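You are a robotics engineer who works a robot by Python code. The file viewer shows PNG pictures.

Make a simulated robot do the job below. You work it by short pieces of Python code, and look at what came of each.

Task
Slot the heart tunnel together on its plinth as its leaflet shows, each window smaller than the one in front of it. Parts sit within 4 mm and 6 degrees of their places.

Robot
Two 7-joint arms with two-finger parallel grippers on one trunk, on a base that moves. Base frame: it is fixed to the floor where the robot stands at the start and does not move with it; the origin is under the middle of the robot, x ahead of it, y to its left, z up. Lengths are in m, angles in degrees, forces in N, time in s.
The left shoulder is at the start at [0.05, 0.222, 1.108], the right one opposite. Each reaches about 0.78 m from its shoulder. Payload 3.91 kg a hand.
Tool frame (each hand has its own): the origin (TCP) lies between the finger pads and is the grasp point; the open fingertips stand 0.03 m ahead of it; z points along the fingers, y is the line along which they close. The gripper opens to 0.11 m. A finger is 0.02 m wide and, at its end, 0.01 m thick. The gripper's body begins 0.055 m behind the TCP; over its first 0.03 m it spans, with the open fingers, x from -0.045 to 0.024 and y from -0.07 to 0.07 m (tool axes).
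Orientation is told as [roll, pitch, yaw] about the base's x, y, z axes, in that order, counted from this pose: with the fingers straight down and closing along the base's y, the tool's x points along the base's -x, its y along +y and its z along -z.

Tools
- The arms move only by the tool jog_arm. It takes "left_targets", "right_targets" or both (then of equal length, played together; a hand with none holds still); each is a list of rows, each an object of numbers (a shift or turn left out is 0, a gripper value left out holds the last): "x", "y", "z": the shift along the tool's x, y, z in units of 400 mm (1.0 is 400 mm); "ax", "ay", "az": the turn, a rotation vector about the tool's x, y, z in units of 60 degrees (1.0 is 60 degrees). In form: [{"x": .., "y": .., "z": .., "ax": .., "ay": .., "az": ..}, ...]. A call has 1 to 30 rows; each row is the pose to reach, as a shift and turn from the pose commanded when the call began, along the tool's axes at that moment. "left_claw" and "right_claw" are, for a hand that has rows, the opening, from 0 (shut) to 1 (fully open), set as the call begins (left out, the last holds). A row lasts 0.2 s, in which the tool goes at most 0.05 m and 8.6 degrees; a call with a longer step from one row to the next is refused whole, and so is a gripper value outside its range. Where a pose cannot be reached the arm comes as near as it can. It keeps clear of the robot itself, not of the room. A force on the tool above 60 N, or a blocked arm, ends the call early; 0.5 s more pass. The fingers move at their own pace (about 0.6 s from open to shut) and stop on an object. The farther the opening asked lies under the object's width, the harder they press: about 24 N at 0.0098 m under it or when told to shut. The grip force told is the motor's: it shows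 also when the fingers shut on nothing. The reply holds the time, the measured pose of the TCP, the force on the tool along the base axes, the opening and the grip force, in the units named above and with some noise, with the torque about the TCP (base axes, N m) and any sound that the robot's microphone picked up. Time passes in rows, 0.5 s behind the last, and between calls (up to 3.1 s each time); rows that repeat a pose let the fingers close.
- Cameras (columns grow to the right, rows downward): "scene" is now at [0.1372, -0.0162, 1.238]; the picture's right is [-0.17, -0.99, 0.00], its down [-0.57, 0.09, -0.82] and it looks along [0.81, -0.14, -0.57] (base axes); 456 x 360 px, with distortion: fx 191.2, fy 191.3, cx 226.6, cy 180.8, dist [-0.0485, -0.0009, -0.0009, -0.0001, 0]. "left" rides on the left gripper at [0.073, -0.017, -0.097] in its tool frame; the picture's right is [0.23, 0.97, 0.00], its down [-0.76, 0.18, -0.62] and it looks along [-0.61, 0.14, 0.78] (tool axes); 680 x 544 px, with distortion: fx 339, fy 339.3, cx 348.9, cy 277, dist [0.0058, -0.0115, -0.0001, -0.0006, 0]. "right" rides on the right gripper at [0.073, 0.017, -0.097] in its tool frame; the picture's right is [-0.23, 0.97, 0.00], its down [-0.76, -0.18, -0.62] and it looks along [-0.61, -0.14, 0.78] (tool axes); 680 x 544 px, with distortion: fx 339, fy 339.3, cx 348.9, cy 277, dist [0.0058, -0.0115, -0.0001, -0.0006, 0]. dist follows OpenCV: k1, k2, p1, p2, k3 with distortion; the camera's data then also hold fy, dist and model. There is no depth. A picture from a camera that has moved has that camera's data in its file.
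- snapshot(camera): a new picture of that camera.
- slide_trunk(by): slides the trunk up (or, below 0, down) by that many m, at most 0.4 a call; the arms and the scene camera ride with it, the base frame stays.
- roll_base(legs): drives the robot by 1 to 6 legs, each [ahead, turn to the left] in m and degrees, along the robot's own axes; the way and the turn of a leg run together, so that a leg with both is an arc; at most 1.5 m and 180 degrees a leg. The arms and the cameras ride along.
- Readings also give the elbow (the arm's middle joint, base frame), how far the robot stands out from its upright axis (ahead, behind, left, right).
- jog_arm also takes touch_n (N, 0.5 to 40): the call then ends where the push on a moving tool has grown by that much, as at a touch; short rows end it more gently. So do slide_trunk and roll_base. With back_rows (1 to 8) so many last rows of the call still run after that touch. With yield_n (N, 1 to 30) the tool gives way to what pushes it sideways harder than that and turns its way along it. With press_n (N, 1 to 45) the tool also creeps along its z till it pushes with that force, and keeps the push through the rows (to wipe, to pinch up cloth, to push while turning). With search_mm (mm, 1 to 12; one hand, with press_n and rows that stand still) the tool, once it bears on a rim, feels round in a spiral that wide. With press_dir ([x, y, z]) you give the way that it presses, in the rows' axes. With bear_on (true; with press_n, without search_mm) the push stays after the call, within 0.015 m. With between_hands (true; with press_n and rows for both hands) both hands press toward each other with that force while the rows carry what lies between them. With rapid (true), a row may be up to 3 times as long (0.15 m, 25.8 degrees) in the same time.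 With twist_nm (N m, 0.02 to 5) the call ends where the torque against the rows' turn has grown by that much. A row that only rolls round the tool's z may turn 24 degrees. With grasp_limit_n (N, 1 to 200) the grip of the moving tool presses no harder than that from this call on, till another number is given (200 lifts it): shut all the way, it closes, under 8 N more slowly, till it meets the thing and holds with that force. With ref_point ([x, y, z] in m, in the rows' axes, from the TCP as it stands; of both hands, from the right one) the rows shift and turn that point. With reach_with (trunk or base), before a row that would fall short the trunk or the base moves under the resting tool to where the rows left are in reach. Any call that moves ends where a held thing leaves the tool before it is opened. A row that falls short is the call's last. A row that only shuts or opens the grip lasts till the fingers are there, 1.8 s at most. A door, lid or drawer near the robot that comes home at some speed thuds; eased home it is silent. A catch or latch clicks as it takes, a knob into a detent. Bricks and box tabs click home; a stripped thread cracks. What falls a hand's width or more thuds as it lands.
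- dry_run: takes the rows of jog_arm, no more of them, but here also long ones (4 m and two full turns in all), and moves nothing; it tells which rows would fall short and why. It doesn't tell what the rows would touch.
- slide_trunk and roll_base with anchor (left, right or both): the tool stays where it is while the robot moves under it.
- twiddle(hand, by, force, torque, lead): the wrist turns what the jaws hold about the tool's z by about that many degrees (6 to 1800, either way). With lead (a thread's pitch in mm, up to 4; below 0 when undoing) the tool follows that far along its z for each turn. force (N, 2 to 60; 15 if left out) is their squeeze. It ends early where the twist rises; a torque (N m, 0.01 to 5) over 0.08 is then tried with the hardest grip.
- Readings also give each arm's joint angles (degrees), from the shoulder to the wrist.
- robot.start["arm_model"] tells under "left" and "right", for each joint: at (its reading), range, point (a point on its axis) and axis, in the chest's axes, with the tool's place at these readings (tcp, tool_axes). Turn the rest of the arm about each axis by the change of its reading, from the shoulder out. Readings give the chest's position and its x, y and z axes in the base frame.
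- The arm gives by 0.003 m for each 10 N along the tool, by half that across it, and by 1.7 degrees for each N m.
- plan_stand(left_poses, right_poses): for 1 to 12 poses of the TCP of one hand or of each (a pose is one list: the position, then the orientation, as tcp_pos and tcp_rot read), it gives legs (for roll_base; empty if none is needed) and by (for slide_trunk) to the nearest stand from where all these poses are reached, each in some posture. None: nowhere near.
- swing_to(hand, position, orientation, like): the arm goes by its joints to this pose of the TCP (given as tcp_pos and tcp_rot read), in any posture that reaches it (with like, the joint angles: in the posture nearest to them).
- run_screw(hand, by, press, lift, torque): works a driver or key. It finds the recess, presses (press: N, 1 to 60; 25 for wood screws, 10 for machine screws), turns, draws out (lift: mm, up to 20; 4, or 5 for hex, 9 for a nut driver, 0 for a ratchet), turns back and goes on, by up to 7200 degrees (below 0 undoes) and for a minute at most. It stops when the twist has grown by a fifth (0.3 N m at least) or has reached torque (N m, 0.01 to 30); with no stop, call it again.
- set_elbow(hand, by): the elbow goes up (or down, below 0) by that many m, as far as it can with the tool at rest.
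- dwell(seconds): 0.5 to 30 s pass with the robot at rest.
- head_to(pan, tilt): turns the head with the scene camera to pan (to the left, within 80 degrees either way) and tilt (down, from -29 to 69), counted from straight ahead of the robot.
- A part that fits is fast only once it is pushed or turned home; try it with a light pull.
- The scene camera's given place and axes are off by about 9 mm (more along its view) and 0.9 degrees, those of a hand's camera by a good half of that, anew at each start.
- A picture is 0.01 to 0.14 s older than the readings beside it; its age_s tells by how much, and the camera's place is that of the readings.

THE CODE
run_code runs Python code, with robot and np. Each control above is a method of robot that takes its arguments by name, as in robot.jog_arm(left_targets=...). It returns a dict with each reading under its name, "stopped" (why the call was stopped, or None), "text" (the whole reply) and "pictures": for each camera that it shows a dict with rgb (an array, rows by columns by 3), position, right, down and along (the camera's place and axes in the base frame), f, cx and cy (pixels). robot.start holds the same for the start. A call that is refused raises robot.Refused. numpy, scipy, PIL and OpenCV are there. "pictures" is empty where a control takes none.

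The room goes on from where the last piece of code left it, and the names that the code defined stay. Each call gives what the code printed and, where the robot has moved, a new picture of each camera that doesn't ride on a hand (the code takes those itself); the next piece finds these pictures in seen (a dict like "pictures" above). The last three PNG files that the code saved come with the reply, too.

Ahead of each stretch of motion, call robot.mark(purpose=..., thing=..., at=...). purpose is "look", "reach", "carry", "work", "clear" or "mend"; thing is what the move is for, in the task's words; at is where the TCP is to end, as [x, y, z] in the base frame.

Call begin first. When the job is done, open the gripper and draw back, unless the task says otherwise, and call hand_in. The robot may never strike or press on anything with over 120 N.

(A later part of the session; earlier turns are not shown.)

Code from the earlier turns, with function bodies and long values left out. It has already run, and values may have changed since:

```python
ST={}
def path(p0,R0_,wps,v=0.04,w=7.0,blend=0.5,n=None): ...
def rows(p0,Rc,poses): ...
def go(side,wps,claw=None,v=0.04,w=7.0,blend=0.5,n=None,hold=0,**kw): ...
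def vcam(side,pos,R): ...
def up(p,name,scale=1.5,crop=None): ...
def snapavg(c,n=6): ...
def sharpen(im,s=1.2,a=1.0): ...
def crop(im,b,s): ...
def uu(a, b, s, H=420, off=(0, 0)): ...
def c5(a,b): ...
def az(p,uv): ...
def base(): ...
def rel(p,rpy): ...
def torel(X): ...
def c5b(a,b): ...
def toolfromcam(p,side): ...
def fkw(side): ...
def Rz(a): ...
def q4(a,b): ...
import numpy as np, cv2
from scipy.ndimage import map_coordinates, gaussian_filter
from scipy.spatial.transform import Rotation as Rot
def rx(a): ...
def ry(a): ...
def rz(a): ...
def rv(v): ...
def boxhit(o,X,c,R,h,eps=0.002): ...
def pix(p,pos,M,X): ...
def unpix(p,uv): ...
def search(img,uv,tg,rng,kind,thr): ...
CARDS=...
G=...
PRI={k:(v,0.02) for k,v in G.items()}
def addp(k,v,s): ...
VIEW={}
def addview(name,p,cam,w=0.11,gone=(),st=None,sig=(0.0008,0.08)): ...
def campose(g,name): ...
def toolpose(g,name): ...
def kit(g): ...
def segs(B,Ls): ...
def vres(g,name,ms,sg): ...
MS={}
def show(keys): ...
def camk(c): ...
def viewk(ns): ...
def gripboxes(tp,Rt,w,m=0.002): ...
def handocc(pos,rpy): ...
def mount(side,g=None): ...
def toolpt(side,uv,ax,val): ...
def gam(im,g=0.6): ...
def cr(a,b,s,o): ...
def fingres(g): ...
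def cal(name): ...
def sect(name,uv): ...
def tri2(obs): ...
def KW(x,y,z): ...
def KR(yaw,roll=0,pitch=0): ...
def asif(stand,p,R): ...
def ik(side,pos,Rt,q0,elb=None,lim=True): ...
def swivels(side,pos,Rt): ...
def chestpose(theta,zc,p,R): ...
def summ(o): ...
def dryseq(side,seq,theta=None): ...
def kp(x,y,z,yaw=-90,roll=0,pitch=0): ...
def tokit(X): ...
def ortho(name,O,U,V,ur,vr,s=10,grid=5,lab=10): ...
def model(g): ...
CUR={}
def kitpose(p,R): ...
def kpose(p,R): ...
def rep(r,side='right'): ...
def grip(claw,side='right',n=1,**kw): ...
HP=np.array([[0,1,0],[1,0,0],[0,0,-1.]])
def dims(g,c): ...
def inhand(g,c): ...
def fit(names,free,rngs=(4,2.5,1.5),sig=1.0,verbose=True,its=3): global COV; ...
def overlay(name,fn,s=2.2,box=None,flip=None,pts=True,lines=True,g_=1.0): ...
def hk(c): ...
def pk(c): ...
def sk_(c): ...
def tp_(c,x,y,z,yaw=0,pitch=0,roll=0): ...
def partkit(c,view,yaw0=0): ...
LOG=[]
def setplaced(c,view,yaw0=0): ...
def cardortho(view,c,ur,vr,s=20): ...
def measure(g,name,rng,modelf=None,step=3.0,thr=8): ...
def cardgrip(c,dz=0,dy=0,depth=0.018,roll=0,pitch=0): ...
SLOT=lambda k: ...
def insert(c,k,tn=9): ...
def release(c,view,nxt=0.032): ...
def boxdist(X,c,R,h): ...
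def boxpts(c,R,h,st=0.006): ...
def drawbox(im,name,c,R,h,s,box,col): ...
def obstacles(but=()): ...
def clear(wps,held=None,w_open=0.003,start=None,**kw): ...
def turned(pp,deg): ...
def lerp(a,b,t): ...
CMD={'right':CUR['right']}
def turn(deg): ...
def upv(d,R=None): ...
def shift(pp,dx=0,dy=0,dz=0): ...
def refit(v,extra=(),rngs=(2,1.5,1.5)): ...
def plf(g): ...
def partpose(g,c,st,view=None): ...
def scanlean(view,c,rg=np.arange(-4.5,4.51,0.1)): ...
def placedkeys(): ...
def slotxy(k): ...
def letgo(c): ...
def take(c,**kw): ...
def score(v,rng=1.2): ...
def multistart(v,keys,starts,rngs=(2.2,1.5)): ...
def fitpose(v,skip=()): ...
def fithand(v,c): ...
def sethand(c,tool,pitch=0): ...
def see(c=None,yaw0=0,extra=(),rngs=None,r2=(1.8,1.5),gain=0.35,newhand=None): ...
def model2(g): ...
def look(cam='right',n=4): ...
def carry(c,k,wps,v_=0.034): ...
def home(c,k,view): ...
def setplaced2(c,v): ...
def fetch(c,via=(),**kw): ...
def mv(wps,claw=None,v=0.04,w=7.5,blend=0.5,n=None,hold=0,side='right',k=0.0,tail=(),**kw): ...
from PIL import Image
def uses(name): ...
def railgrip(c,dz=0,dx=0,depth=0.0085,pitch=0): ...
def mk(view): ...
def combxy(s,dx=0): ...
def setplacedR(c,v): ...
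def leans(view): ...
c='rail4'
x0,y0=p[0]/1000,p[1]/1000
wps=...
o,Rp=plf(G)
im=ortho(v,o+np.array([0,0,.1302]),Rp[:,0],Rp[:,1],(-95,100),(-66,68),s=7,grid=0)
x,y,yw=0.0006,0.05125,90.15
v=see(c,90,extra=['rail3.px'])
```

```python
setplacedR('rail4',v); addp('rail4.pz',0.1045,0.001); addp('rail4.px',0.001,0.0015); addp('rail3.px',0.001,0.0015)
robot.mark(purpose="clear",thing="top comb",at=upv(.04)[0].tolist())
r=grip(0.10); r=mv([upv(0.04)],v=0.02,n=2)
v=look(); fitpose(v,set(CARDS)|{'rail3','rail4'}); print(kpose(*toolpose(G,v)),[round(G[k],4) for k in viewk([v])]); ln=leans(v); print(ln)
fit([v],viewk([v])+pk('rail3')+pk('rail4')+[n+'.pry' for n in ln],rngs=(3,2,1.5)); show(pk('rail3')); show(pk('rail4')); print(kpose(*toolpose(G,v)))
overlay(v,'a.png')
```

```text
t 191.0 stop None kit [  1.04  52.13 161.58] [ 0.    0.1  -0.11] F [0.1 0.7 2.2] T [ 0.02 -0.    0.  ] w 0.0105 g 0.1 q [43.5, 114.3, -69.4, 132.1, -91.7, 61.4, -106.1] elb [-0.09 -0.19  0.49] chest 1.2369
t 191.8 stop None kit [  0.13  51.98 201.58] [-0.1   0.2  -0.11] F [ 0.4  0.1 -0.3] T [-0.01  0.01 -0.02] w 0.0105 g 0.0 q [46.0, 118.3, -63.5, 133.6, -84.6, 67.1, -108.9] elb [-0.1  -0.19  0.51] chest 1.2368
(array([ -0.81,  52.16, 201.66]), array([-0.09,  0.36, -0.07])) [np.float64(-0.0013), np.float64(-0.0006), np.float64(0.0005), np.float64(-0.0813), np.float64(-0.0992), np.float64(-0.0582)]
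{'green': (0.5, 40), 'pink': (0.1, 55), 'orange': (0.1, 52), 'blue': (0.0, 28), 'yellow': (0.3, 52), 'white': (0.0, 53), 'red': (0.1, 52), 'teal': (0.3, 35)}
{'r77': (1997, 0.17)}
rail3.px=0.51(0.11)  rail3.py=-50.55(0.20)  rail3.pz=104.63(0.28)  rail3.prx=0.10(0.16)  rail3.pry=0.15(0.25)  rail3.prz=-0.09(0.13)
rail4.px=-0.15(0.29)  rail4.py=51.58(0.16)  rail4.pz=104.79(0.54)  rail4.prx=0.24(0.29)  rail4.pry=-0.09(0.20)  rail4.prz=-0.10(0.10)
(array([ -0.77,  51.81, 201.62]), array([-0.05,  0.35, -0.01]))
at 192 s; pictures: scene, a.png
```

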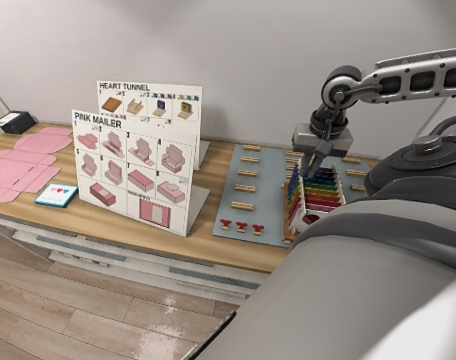

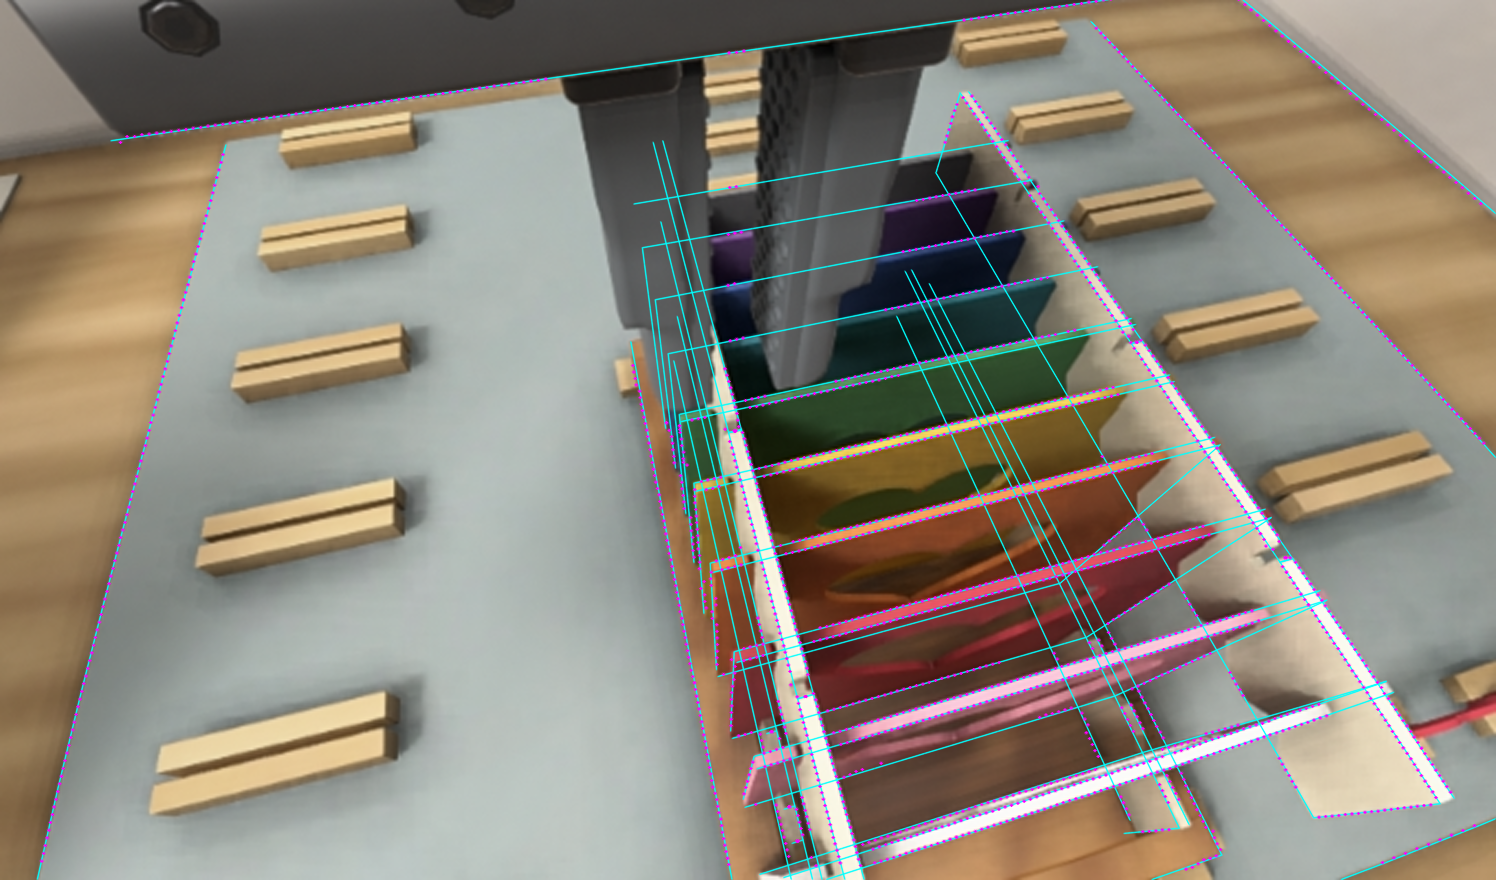

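```python
for k in pk('rail3')+pk('rail4'): addp(k,G[k],PRI[k][1])
addp('rail3.px',0.0005,0.0012); addp('rail4.px',0.0002,0.0012)
a=toolpose(G,v); CUR['right']=a; CMD['right']=lerp(CMD['right'],a,0.5)
from scipy.optimize import least_squares
HS={'s':1.06,'H':45.5}
def houtline(hs=HS,n=90):
    t=np.radians(np.linspace(-141,141,n)); y=16*np.sin(t)**3*hs['s']; z=hs['H']+hs['s']*(13*np.cos(t)-5*np.cos(2*t)-2*np.cos(3*t)-np.cos(4*t)-11.92)
    st=np.array([[7,hs['H']-30.5],[7,12],[7,10],[7,8],[7,6],[7,4],[7,2],[7,0]])
    return np.vstack([(st*[-1,1])[::-1],np.c_[y,z],st])/1000
def hpts(p,R,hs=HS):
    o=houtline(hs); return [p+np.c_[np.full(len(o),s*0.001),o]@R.T for s in(1,-1)],o
def hmask(view,p,R,hs=HS,sc=4):
    pic=VIEW[view]['p']; pos,M=campose(G,view); (A,B),o=hpts(p,R,hs); a=pix(pic,pos,M,A); b=pix(pic,pos,M,B)
    H_,W_=pic['rgb'].shape[:2]; m=np.zeros((H_*sc,W_*sc),np.uint8); f=lambda q:(((q+.5)*sc-.5)*16).astype(np.int32)
    for q in(a,b): cv2.fillPoly(m,[f(q)],1,8,4)
    for i in range(len(a)-1): cv2.fillConvexPoly(m,f(np.array([a[i],a[i+1],b[i+1],b[i]])),1,8,4)
    return m
def hmeas(view,p,R,rng=2.5,zmin=0.0,others=(),hs=HS):
    vw=VIEW[view]; pic=vw['p']; pos,M=campose(G,view); (A,B),o=hpts(p,R,hs); tg=np.gradient(o,axis=0); tg/=np.linalg.norm(tg,axis=1)[:,None]+1e-12
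    nrm=np.c_[0*tg[:,0],-tg[:,1],tg[:,0]]@R.T; near=(pos-p)@R[:,0]>0
    sidevis=np.sum((pos-A)*nrm,1)>0; useA=sidevis!=near; X=np.where(useA[:,None],A,B)
    uv=pix(pic,pos,M,X); t2=pix(pic,pos,M,X+1e-4*np.c_[0*tg[:,0],tg]@R.T)-uv; t2/=np.linalg.norm(t2,axis=1)[:,None]+1e-12; n2=np.c_[-t2[:,1],t2[:,0]]
    H_,W_=pic['rgb'].shape[:2]; ok=(uv[:,0]>8)&(uv[:,0]<W_-9)&(uv[:,1]>8)&(uv[:,1]<H_-9)&(o[:,1]>=zmin)&((X-pos)@M[2]>0.02)
    ok&=np.r_[True,np.linalg.norm(np.diff(o,axis=0),axis=1)>0.0003]
    if not ok.any(): return None
    m=hmask(view,p,R,hs); g=lambda m,q: m[np.clip(((q[:,1]+.5)*4).astype(int),0,H_*4-1),np.clip(((q[:,0]+.5)*4).astype(int),0,W_*4-1)]
    ok&=(g(m,uv+1.5*n2)!=g(m,uv-1.5*n2))&(g(m,uv+3*n2)+g(m,uv-3*n2)<2)
    for q in others:
        mo=hmask(view,*q,hs); ok&=(g(mo,uv+3*n2)+g(mo,uv-3*n2))==0
    if vw['cam']!='scene':
        for b in gripboxes(*toolpose(G,view),vw['w'],0.0008): ok&=~boxhit(pos,X,*b,0)
    idx=np.where(ok)[0]
    if len(idx)<3: return None
    sg=np.where(g(m,uv+1.5*n2)>0,-1,1)[idx]; no=n2[idx]*sg[:,None]; ds=np.arange(-rng,rng+.01,0.1); im=pic['rgb'].astype(float); gch=cv2.GaussianBlur(im[...,1]+0.5*im[...,2],(0,0),0.5)
    Q=uv[idx][:,None]+ds[None,:,None]*no[:,None]; sm=lambda Q: map_coordinates(gch,[Q[...,1],Q[...,0]],order=3,prefilter=False)
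    gr=sm(Q+0.5*no[:,None])-sm(Q-0.5*no[:,None]); j=np.argmax(gr,1); good=(gr.max(1)>12)&(j>0)&(j<len(ds)-1)
    return idx[good],useA[idx][good],(uv[idx]+ds[j][:,None]*no)[good],no[good]
def hres(view,p,R,ms,hs=HS):
    if ms is None or not len(ms[0]): return np.zeros(0)
    pos,M=campose(G,view); (A,B),o=hpts(p,R,hs); X=np.where(ms[1][:,None],A[ms[0]],B[ms[0]])
    return np.sum((pix(VIEW[view]['p'],pos,M,X)-ms[2])*ms[3],1)
HEART={'L1':[-.0945,.150],'L2':[-.0945,.197],'L3':[-.0945,.244],'R1':[-.0945,-.150],'R2':[-.0945,-.197],'R3':[-.0945,-.244]}
def hstore(h,q=None):
    q=HEART[h] if q is None else q; return KW(q[0],q[1],0),kit(G)[1].copy()
hv={'L':['r55','r56','r37','r38','r21','r22','l0','r5'],'R':['r59','r60','r41','r42','r17','r18','r66','r67','r69','r0','r2','r61','r63']}
names=list(HEART)
for rng in(4,2.5,2):
    MSh={(h,n):hmeas(n,*hstore(h),rng,0.012,[hstore(k) for k in names if k!=h and k[0]==h[0]]) for h in names for n in hv[h[0]]}
    def fun(z):
        hs={'s':z[-2],'H':z[-1]}; return np.concatenate([hres(n,*hstore(h,z[2*names.index(h):2*names.index(h)+2]/1000),ms,hs) for (h,n),ms in MSh.items()])
    z=least_squares(fun,np.r_[np.array([HEART[h] for h in names]).ravel()*1000,HS['s'],HS['H']],loss='soft_l1',f_scale=0.5).x
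    for i,h in enumerate(names): HEART[h]=list(z[2*i:2*i+2]/1000)
    HS.update(s=z[-2],H=z[-1]); print(np.round(z,2),np.median(np.abs(fun(z))),len(fun(z)))
def hshow(view,poses,fn=None,s=6,pad=25,ms=None):
    pic=VIEW[view]['p']; pos,M=campose(G,view); L=[pix(pic,pos,M,X) for p,R in poses for X in hpts(p,R)[0]]; al=np.vstack(L); H_,W_=pic['rgb'].shape[:2]
    b=np.r_[np.maximum(al.min(0)-pad,0),np.minimum(al.max(0)+pad,[W_,H_])].astype(int)
    im=cv2.resize(pic['rgb'][b[1]:b[3],b[0]:b[2]],None,fx=s,fy=s,interpolation=cv2.INTER_CUBIC); raw=im.copy()
    for q in L: cv2.polylines(im,[(((q-b[:2]+.5)*s-.5)*16).astype(np.int32)],False,(0,255,255),1,cv2.LINE_AA,4)
    for m in(ms or []):
        if m is not None:
            for q in (m[2]-b[:2]+.5)*s-.5: cv2.circle(im,(int(q[0]*16),int(q[1]*16)),24,(255,0,255),-1,cv2.LINE_AA,4)
    im=np.hstack([raw[::-1,::-1],im[::-1,::-1]])
    if fn: Image.fromarray(im).save(fn)
    return im
_=hshow('r55',[hstore(h) for h in names[:3]],'a.png',s=4,ms=[MSh[(h,'r55')] for h in names[:3]])
def heartgrip(h,dz=0,depth=0.016,roll=0):
    tip=KW(HEART[h][0]+0.0003,HEART[h][1],HS['H']/1000-depth); Rt=kit(G)[1]@rx(roll)@kit(G)[1].T@KR(-90,0,0)
    return tip-0.03*Rt[:,2]+np.array([0,0,dz]),Rt
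for th in(51.9,42,34,25):
    for h,nx in zip(names,(-.054,0,.054,-.054,0,.054)):
        s=1 if h[0]=='L' else -1
        print(th,h,end=' '); dryseq('right',[heartgrip(h,0.05),heartgrip(h),heartgrip(h,0.16),kp(-.054,s*.051,.215),kp(-.054,s*.051,.18),kp(nx,s*.051,.18)],theta=th)
```

```text
[ -95.23  149.74  -95.37  196.71  -95.43  243.7   -95.05 -150.23  -95.
 -197.45  -95.03 -244.56    1.04   44.17] 0.3862987037285313 3159
[ -95.22  149.76  -95.36  196.73  -95.41  243.71  -95.07 -150.15  -95.04
 -197.38  -95.01 -244.55    1.03   44.21] 0.35419804633294294 3080
[ -95.18  149.81  -95.3   196.78  -95.37  243.74  -95.07 -150.1   -95.07
 -197.21  -95.02 -244.47    1.04   44.34] 0.32007934990021913 2958
51.9 L1 right hand would fall short: row 3, 4, 5, 6 (row 3: joint 4 at its end (1 is at the shoulder); short by 0.079 m and 0.0 degrees; the last pose is in reach with the trunk moved by -0.1 m; with reach_with the robot looks for a place from which the rows are in reach)
51.9 L2 right hand would fall short: row 4, 5 (row 4: joint 4 at its end (1 is at the shoulder); short by 0.116 m and 0.0 degrees; another posture of the arm reaches the last pose; with reach_with the robot looks for a place from which the rows are in reach)
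51.9 L3 right hand would fall short: row 4, 5 (row 4: joint 4 at its end (1 is at the shoulder); short by 0.1 m and 0.0 degrees; another posture of the arm reaches the last pose; with reach_with the robot looks for a place from which the rows are in reach)
51.9 R1 right hand would fall short: row 3, 4, 5, 6 (row 3: joint 2 at its end (1 is at the shoulder); short by 0.048 m and 0.0 degrees; another posture of the arm reaches the last pose; with reach_with the robot looks for a place from which the rows are in reach)
51.9 R2 right hand would fall short: row 3, 4, 5, 6 (row 3: joint 2, 7 at its end (1 is at the shoulder); short by 0.018 m and 0.0 degrees; another posture of the arm reaches the last pose; with reach_with the robot looks for a place from which the rows are in reach)
51.9 R3 right hand would fall short: row 4, 5, 6 (row 4: joint 2, 7 at its end (1 is at the shoulder); short by 0.174 m and 0.0 degrees; another posture of the arm reaches the last pose; with reach_with the robot looks for a place from which the rows are in reach)
42 L1 every row is in reach
42 L2 every row is in reach
42 L3 every row is in reach
42 R1 right hand would fall short: row 3 (row 3: joint 2 at its end (1 is at the shoulder); short by 0.02 m and 0.0 degrees; another posture of the arm reaches the last pose; with reach_with the robot looks for a place from which the rows are in reach)
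42 R2 right hand would fall short: row 3, 4 (row 3: joint 2 at its end (1 is at the shoulder); short by 0.035 m and 0.0 degrees; another posture of the arm reaches the last pose; with reach_with the robot looks for a place from which the rows are in reach)
42 R3 right hand would fall short: row 3, 4, 5, 6 (row 3: joint 2 at its end (1 is at the shoulder); short by 0.025 m and 0.0 degrees; another posture of the arm reaches the last pose; with reach_with the robot looks for a place from which the rows are in reach)
34 L1 every row is in reach
34 L2 every row is in reach
34 L3 every row is in reach
34 R1 every row is in reach
34 R2 every row is in reach
34 R3 every row is in reach
25 L1 every row is in reach
25 L2 every row is in reach
25 L3 every row is in reach
25 R1 every row is in reach
25 R2 every row is in reach
25 R3 every row is in reach
at 192 s; pictures: scene, a.png
```

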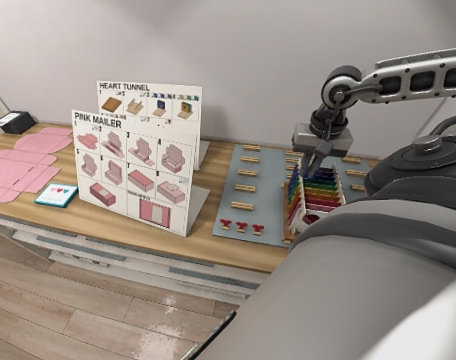

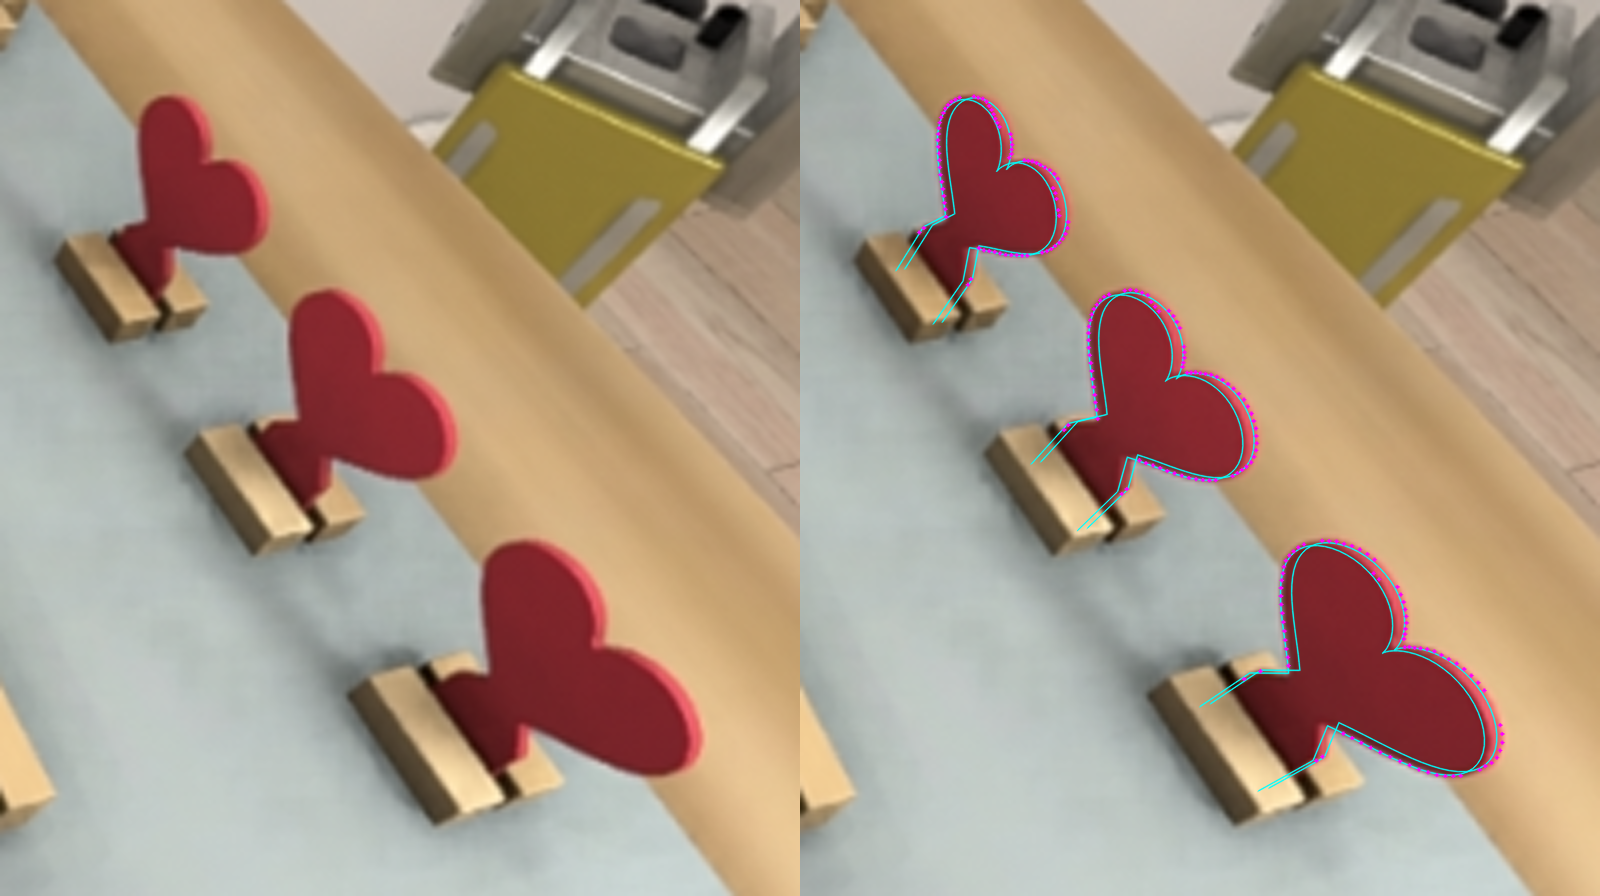

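```python
HS.update(s=1.05,H=44.8)
HST={h:'store' for h in HEART}; HPL={}
dims0=dims; obstacles0=obstacles
def dims(g,c): return np.array([0.002,0.034,0.045]) if c in HEART else dims0(g,c)
def hplaced(h):
    o,Rp=plf(G); q=HPL[h]; return o+Rp@np.array(q[:3]),Rp@rx(q[3] if len(q)>3 else 0)
def hpose(h,view=None,st=None):
    st=st or HST[h]
    if st=='store': return hstore(h)
    if st=='placed': return hplaced(h)
    tp,Rt=toolpose(G,view); hh,Rh=inhand(G,h); return tp+Rt@hh,Rt@Rh
def obstacles(but=()):
    O={k:b for k,b in obstacles0(but).items() if not k.startswith('hearts')}
    for h,st in HST.items():
        if st!='held': p,R=hpose(h); O[h]=(p+R@np.array([0,0,.0225]),R,np.array([.001,.017,.0225]))
    return O
print(kpose(*turned(CUR['right'],-17.5)))
clear([turned(CUR['right'],a) for a in(-6,-12,-17.5)],w_open=0.011)
robot.mark(purpose="reach",thing="heart peg",at=heartgrip('R1',roll=15)[0].tolist())
r=turn(-17.5)
v=see(extra=['rail3.px','rail4.px']); overlay(v,'a.png')
wps=[heartgrip('R1',0.115,roll=7),heartgrip('R1',0.04,roll=15),heartgrip('R1',0,roll=15)]
wps[0]=(wps[0][0],rz(22)@wps[0][1])
clear(wps,w_open=0.022,v=0.03,w=8,blend=0.6); print(kpose(*wps[-1]))
p0,Rc=CMD['right']; print(robot.dry_run(right_targets=rows(p0,Rc,path(p0,Rc,wps,0.03,8,0.6,None)))['text'])
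```

```text
(array([-47.93, -86.05, 201.62]), array([  0.05,   0.35, -17.51]))
6 rows; near: {}
t 193.3 stop None kit [-46.74 -84.63 202.08] [  0.12   0.38 -17.41] F [ 0.8 -0.1 -0.7] T [ 0.02 -0.    0.04] w 0.0105 g 0.1 q [46.0, 118.3, -63.5, 133.5, -84.5, 67.1, -109.0] elb [-0.22 -0.29  0.5 ] chest 1.2369
[0.1793, 0.0071, 37.3] [0.402, 0.293, 0.516, 0.556]
{'r78': (1882, 0.22)}
r78 tool (array([-47.14, -85.58, 202.16]), array([  0.03,   0.47, -17.53])) off cmd [-0.4  -0.95  0.08] [-0.09  0.09 -0.12] viewfix [ 0.0001 -0.0001  0.0006]
rail3.px=0.62(0.18)  rail4.px=0.06(0.15)
leans {'green': (0.8, 52), 'pink': (0.2, 60), 'purple': (1.1, 36), 'orange': (0.3, 51), 'blue': (0.2, 46), 'yellow': (0.6, 55), 'white': (0.2, 60), 'red': (0.3, 52), 'teal': (0.5, 52)}
13 rows; near: {'fing-R1': (9.7, 12), 'fing-R2': (16.9, 12)}
(array([ -94.77, -157.86,   57.78]), array([ 15.,   0., -90.]))
every row is in reach
at 193 s; pictures: scene, a.png
```

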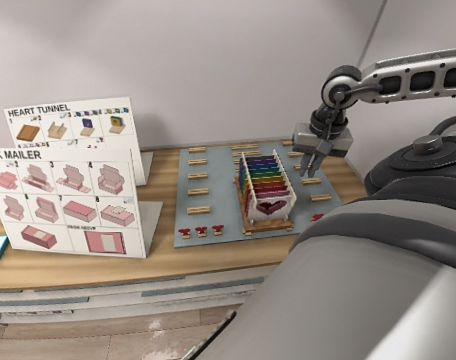

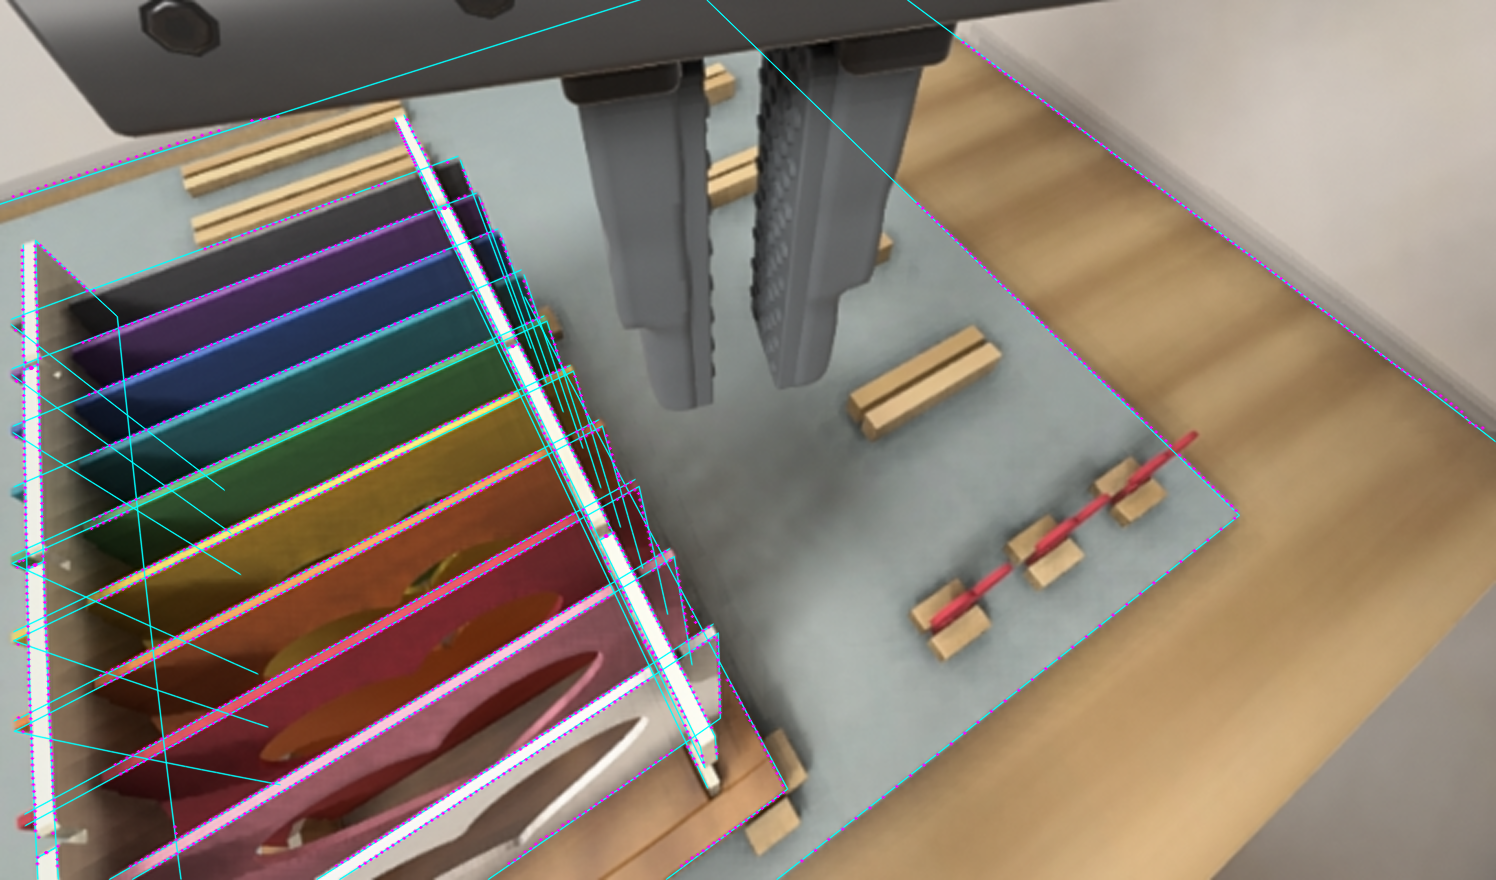

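```python
def hocc(v):
    VIEW[v]['hst']=dict(HST); oc=[]
    for h,st in HST.items():
        p,R=hpose(h,v); oc+=[(p+R@np.array([0,0,.033]),R,np.array([.0022,.018,.0135])),(p+R@np.array([0,0,.011]),R,np.array([.0022,.008,.012]))]
    VIEW[v]['occ']=oc
def hsee(gain=0.35):
    v=look(); hocc(v); top=set(CARDS)|{'rail3','rail4'}
    fitpose(v,top); n0=len(MS[v][0]); a0=kpose(*toolpose(G,v)); hocc(v)
    ln=leans(v)
    fit([v],viewk([v])+['rail3.px','rail4.px']+[n+'.pry' for n in ln],rngs=(2.5,1.5),verbose=False)
    a=toolpose(G,v); b=CMD['right']; ko,Rk=kit(G); e=(Rk.T@(a[0]-b[0])*1000).round(2); er=np.degrees(Rot.from_matrix(Rk.T@a[1]@b[1].T@Rk).as_rotvec()).round(2)
    tops={n:round((G[n+'.px']+0.110*np.sin(np.radians(G[n+'.pry']))-SLOT(round((G[n+'.px']+0.081)/0.018)+1))*1000,2) for n in ln}
    print(v,n0,len(MS[v][0]),'tool',kpose(*a),'first',a0[0],'off cmd',e,er,'viewfix',np.array([G[k] for k in viewk([v])[:3]]).round(4)); LOG.append((v,e,er))
    if ln: show(['rail3.px','rail4.px']); print('tops',{k:float(t) for k,t in tops.items()})
    VIEW[v]['tops']=tops; CUR['right']=a; CMD['right']=lerp(b,a,gain); return v
def hfit(v,p,R,sig=(0.001,0.0015,0.001,1.0),zmin=0.0,others=(),rngs=(3,2,1.5)):
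    """shift along the heart's own axes, and a turn in its plane about the grip"""
    sig=np.array(sig); z=np.zeros(4); piv=np.array([0,0,0.035])
    def ps(z):
        d=z*sig; R2=R@rx(d[3]); return p+R@(d[:3]+piv)-R2@piv,R2
    for rng in rngs:
        ms=hmeas(v,*ps(z),rng,zmin,others)
        s=least_squares(lambda z:np.r_[hres(v,*ps(z),ms)/0.6,z],z,loss='soft_l1',f_scale=1.0); z=s.x
    r=hres(v,*ps(z),ms); sd=np.sqrt(np.diag(np.linalg.inv(s.jac.T@s.jac)))*sig
    print('heart fit',len(r),'pts',round(float(np.median(np.abs(r))),2) if len(r) else None,'shift',(z*sig*[1e3,1e3,1e3,1]).round(2),'sd',(sd*[1e3,1e3,1e3,1]).round(2))
    return ps(z),ms
h='R1'
r=mv(wps,claw=0.18,v=0.03,w=8,blend=0.6,hold=1)
v=hsee(); overlay(v,'a.png')
oth=[hstore(k) for k in HEART if k!=h and k[0]==h[0] and HST[k]=='store']
ph,ms=hfit(v,*hstore(h),sig=(0.001,0.001,0.0005,0.3),zmin=0.011); _=hshow(v,[ph],'b.png',s=7,ms=[ms])
```

```text
t 196.5 stop None kit [ -94.56 -160.73   56.08] [ 15.1    0.07 -90.11] F [ 0.5  0.3 -0.3] T [-0.03  0.01  0.01] w 0.0196 g 0.0 q [49.4, 116.9, -108.2, 119.4, -77.1, 26.1, -71.8] elb [-0.23 -0.3   0.48] chest 1.2371
r79 22 39 tool (array([ -95.3 , -157.85,   57.47]), array([ 15.18,  -0.03, -90.14])) first [ -95.28 -157.86   57.49] off cmd [-0.53  0.01 -0.31] [ 0.18  0.01 -0.14] viewfix [-0.0005  0.0015  0.0006]
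heart fit 69 pts 0.11 shift [-0.06  1.62  0.05  0.01] sd [0.07 0.16 0.42 0.29]
at 197 s; pictures: scene, a.png, b.png
```

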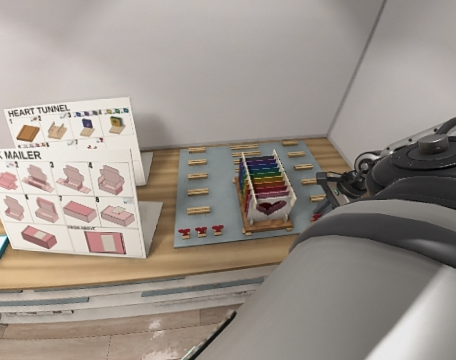

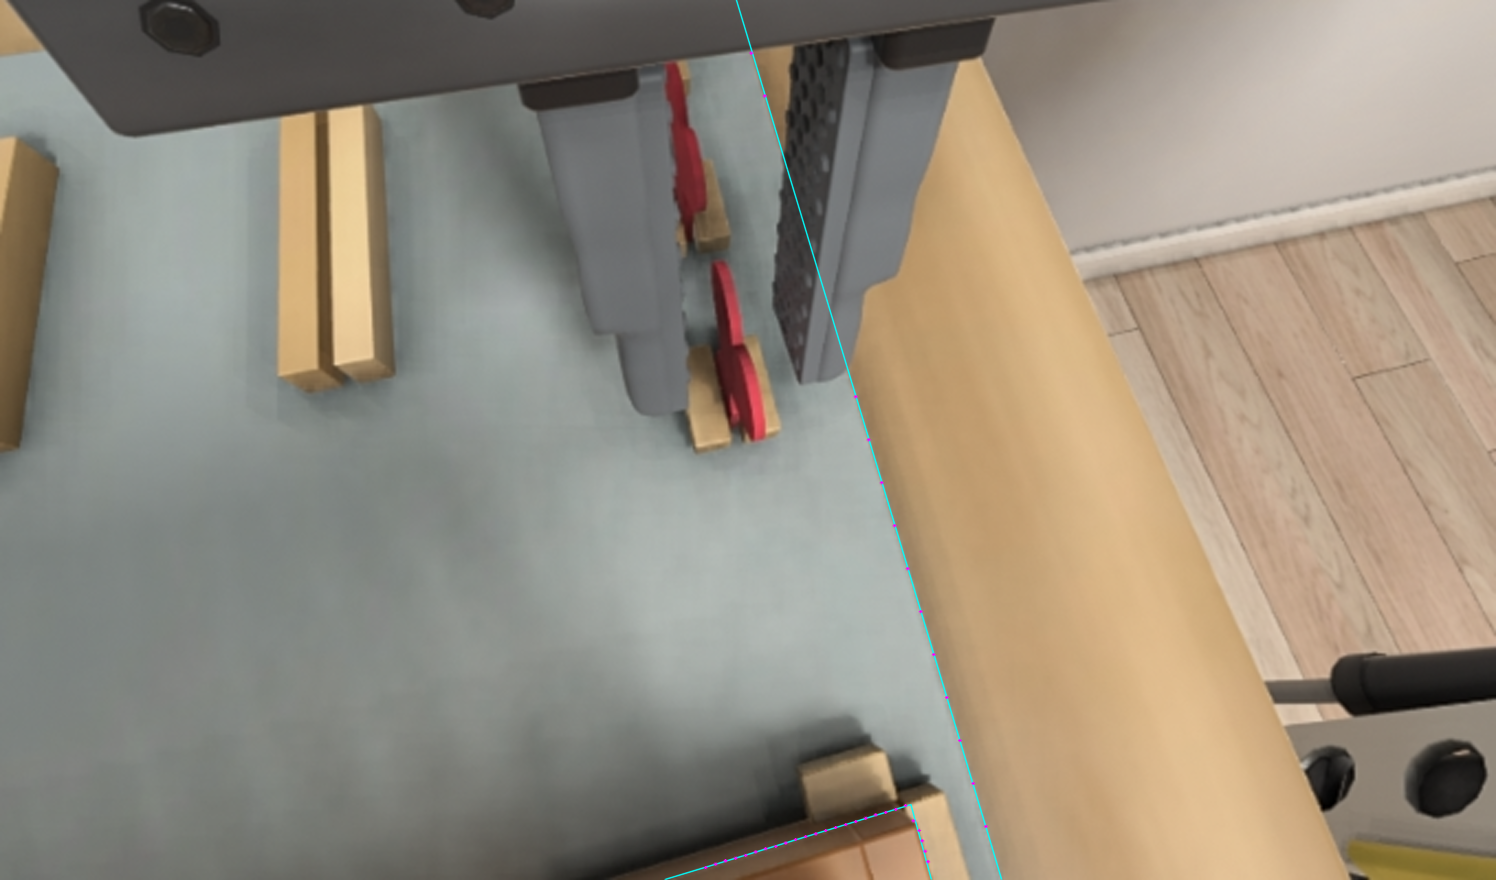

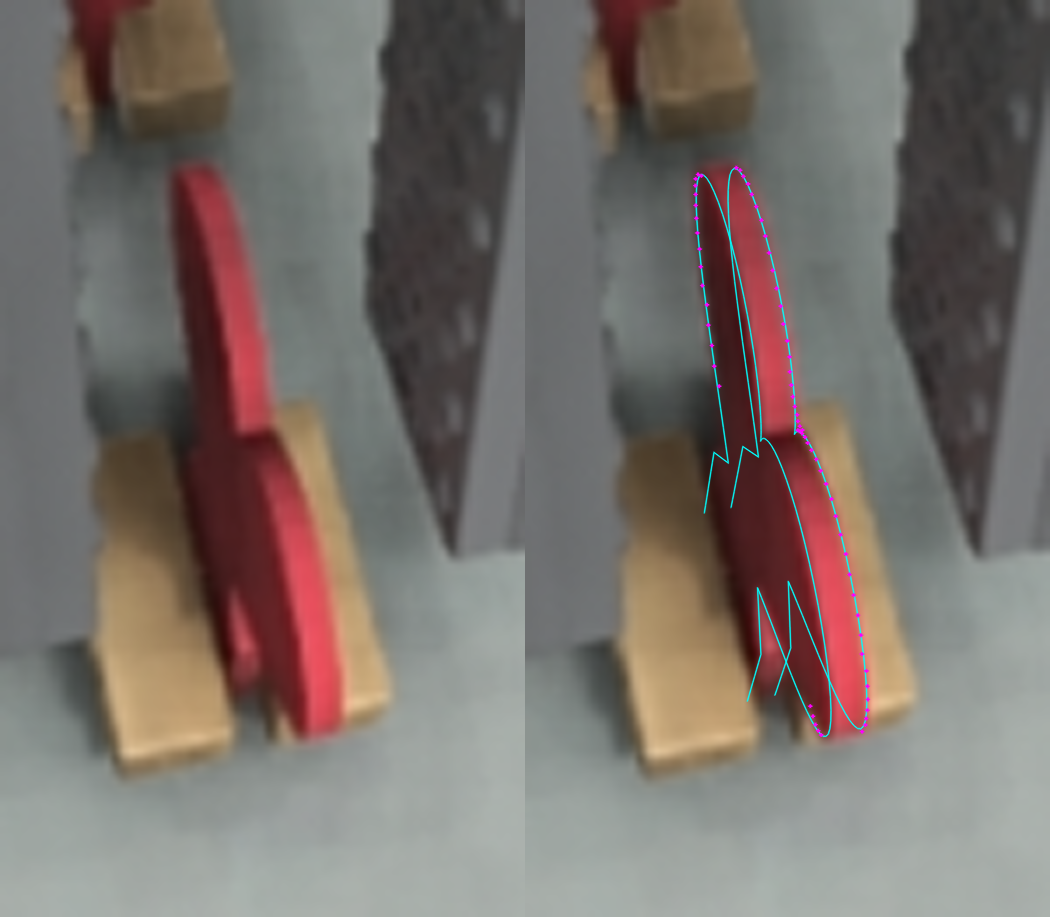

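```python
def hsethand(h,v,ph):
    tp,Rt=toolpose(G,v); hh=Rt.T@(ph[0]-tp); rr=np.degrees(Rot.from_matrix(HP.T@Rt.T@ph[1]).as_rotvec())
    for i,k in enumerate('xyz'): addp(h+'.h'+k,hh[i],0.0005); addp(h+'.hr'+k,rr[i],0.3)
    print(h,'in hand',(hh*1000).round(2),rr.round(2))
def hclose(h,ph,v0):
    hsethand(h,v0,ph); r=grip(0.0)
    if ST['right_grip_force']<15: grip(0.0)
    assert 0.0005<ST['right_gripper_width']<0.003
    HST[h]='held'; addp(h+'.hy',-0.0003,0.0005); addp(h+'.hry',0,.3); addp(h+'.hrz',0,.3)
    v=hsee(); p2,ms=hfit(v,*hpose(h,v),sig=(0.0003,0.001,0.0005,0.2),zmin=0.011); hsethand(h,v,p2); hshow(v,[p2],'b.png',s=7,ms=[ms]); return v
v=hclose(h,ph,v)
```

```text
R1 in hand [-5.99  0.16 57.87] [-15.17   0.01   0.14]
t 197.7 stop None kit [ -94.44 -160.23   56.48] [ 14.9   -0.25 -90.2 ] F [ 2.1 -0.7  0.1] T [-0.05 -0.08  0.01] w 0.0007 g 24.0 q [49.2, 117.0, -108.0, 119.6, -77.5, 25.9, -71.3] elb [-0.23 -0.3   0.48] chest 1.2371
r80 16 41 tool (array([ -95.1 , -157.72,   58.75]), array([ 15.14,  -0.23, -90.27])) first [ -95.1  -157.72   58.75] off cmd [-0.15  0.14  1.08] [ 0.08 -0.16 -0.27] viewfix [-0.0008  0.0002  0.0004]
heart fit 24 pts 0.2 shift [-0.11  0.37 -0.06 -0.01] sd [0.09 0.16 0.49 0.2 ]
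R1 in hand [-5.66 -0.42 58.03] [-15.18  -0.    -0.  ]
at 198 s; pictures: scene, b.png
```

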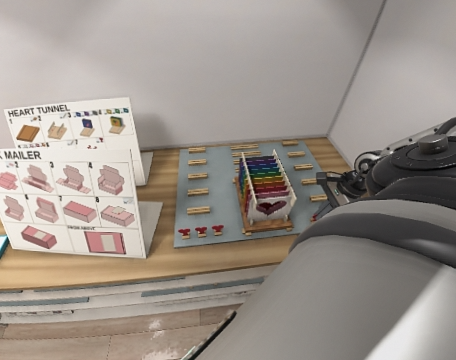

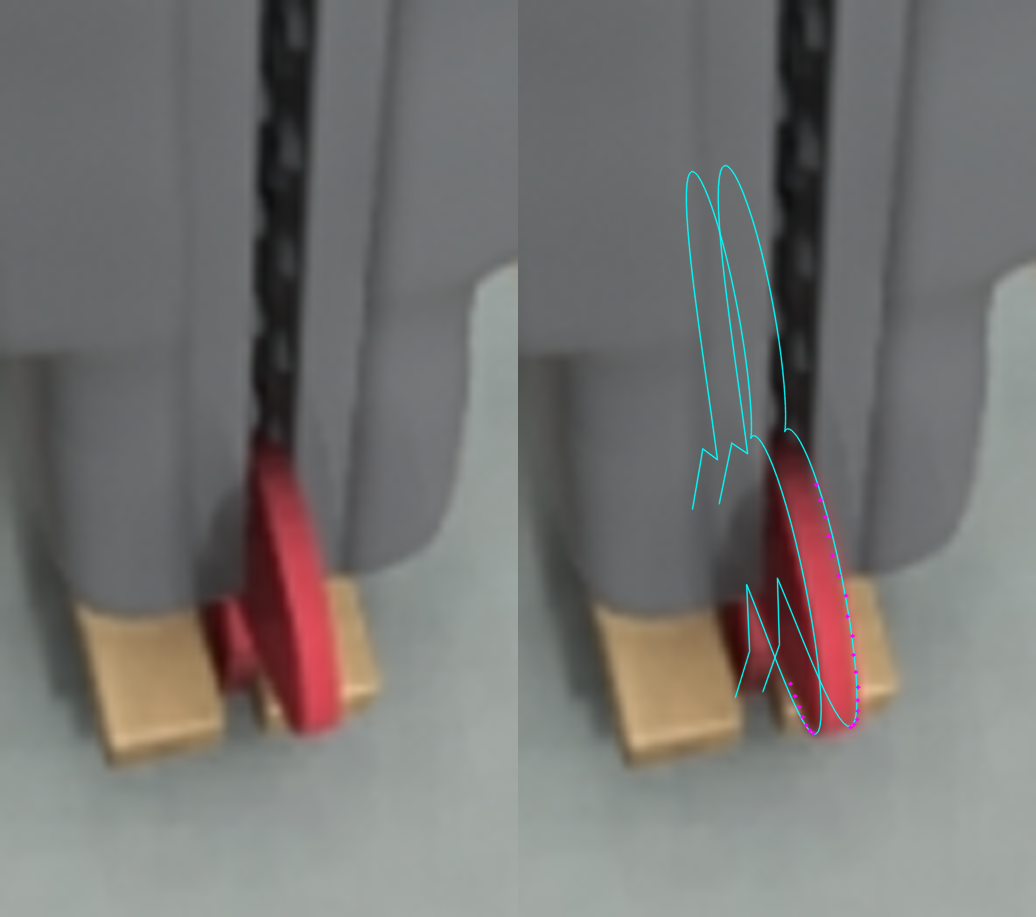

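```python
ns=[n for n in VIEW if n[0]=='l' or n in('r1','r3','r5','r6')]; print(ns)
ims=[cv2.putText(np.ascontiguousarray(cv2.resize(VIEW[n]['p']['rgb'],(408,326))[::-1,::-1]),n,(5,25),0,0.9,(0,255,0),2) for n in ns]
while len(ims)%4: ims.append(ims[0]*0)
Image.fromarray(np.vstack([np.hstack(ims[i:i+4]) for i in range(0,len(ims),4)])).save('a.png')
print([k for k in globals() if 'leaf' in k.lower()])
```

```text
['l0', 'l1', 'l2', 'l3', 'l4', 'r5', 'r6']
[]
at 198 s; pictures: a.png
```

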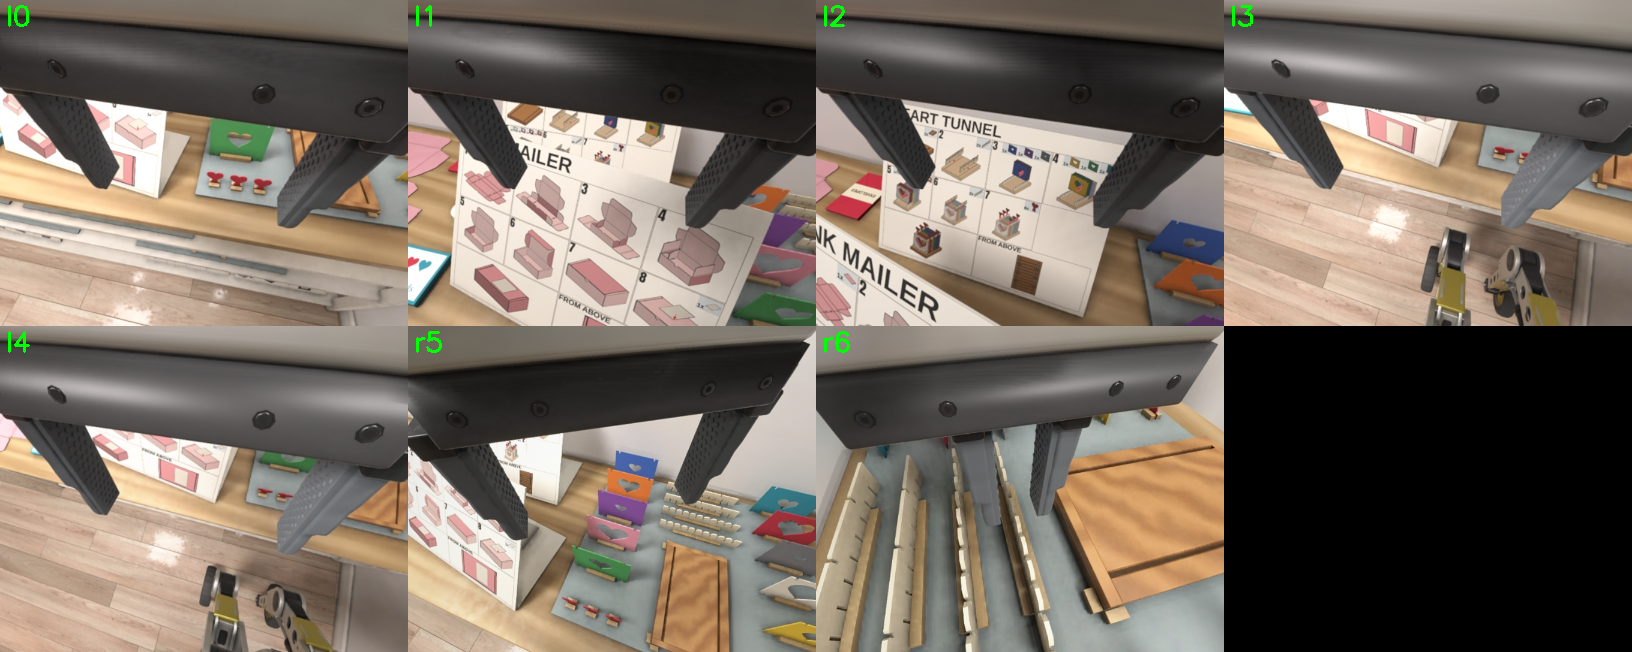

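```python
im=VIEW['l2']['p']['rgb'][::-1,::-1]
a=cv2.resize(im[315:400,275:385],None,fx=8,fy=8,interpolation=cv2.INTER_CUBIC); b=cv2.resize(im[355:440,140:230],None,fx=8,fy=8,interpolation=cv2.INTER_CUBIC)
Image.fromarray(np.hstack([a,b])).save('a.png')
```

```text
at 198 s; pictures: a.png
```

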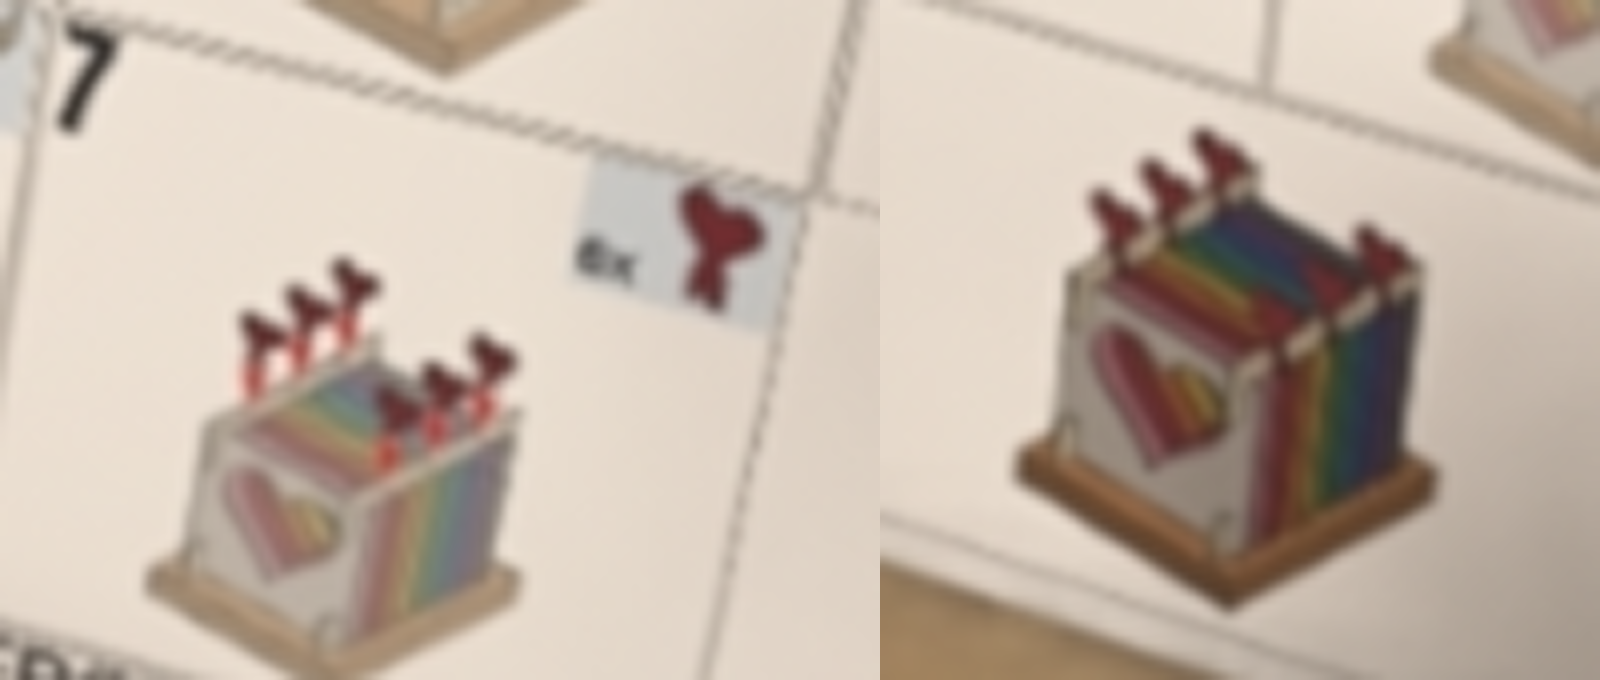

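```python
def notch(s,nx,z=0.036):
    c='rail4' if s>0 else 'rail3'; p,R=partpose(G,c,'placed'); return tokit(p+R@np.array([0,-nx,z]))
def hcarry(h,nx,zh=0.1445):
    s=1 if h[0]=='L' else -1; N=notch(s,nx); x,y=N[0],N[1]; yw=0.15; p,R=hpose(h,v); x0,y0,_=tokit(p); yo=s*max(abs(y0)-0.035,0.118)
    wps=[tp_(h,x0,y0,.028,0),tp_(h,x0+0.4*(x-x0),0.5*(yo+s*0.118),.112,yw),tp_(h,x0+0.85*(x-x0),s*0.092,.154,yw),tp_(h,x,y+s*0.002,.155,yw),tp_(h,x,y,zh,yw)]
    clear(wps,h,v=0.03,blend=0.45)
    robot.mark(purpose="carry",thing="heart peg",at=tp_(h,x,y,0.126,yw)[0].tolist())
    return wps
print(notch(-1,0.054)*1000,notch(1,0.054)*1000)
wps=hcarry('R1',0.054)
p0,Rc=CMD['right']; print(robot.dry_run(right_targets=rows(p0,Rc,path(p0,Rc,wps,0.03,8,0.45,None)))['text'])
r=mv(wps,v=0.03,blend=0.45,hold=1)
v=hsee(); overlay(v,'a.png')
p2,ms=hfit(v,*hpose(h,v),sig=(0.0003,0.0007,0.0005,0.5)); _=hshow(v,[p2],'b.png',s=7,ms=[ms],pad=30)
print(tokit(hpose(h,v)[0])*1000,tokit(p2[0])*1000,notch(-1,0.054)*1000)
```

```text
[ 54.7282 -50.6403 140.5408] [ 54.2342  51.3292 140.5651]
11 rows; near: {'part-rail3': (4.0, 10), 'fing-R2': (14.8, 0), 'part-R2': (15.2, 0), 'part-blue': (15.6, 10), 'part-purple': (16.9, 10), 'part-teal': (22.6, 8), 'part-green': (23.1, 7)}
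every row is in reach
t 200.4 stop None kit [ 54.3  -61.81 201.58] [ 14.8    0.15 -89.82] F [0.6 0.4 0.7] T [-0.01  0.02  0.  ] w 0.0007 g 23.1 q [47.7, 104.6, -60.9, 109.3, -72.2, 66.0, -53.1] elb [-0.17 -0.28  0.46] chest 1.2368
r81 156 2013 tool (array([ 53.96, -61.76, 201.27]), array([ 14.99,   0.22, -89.75])) first [ 53.88 -62.01 201.3 ] off cmd [-1.22 -1.38 -0.71] [-0.19  0.15  0.15] viewfix [-0.0011  0.0002  0.0001]
rail3.px=0.33(0.18)  rail4.px=0.05(0.20)
tops {'green': 0.12, 'pink': -0.33, 'purple': 0.35, 'orange': 0.12, 'blue': 0.15, 'yellow': 0.05, 'white': 0.09, 'grey': 0.46, 'red': -0.39, 'teal': 0.23}
heart fit 16 pts 0.16 shift [ 0.07  0.13 -0.09  0.02] sd [0.1  0.37 0.49 0.46]
[ 53.3348 -52.2203 143.7604] [ 53.4009 -52.0751 143.6745] [ 54.5628 -50.6407 140.5408]
at 200 s; pictures: scene, a.png, b.png
```

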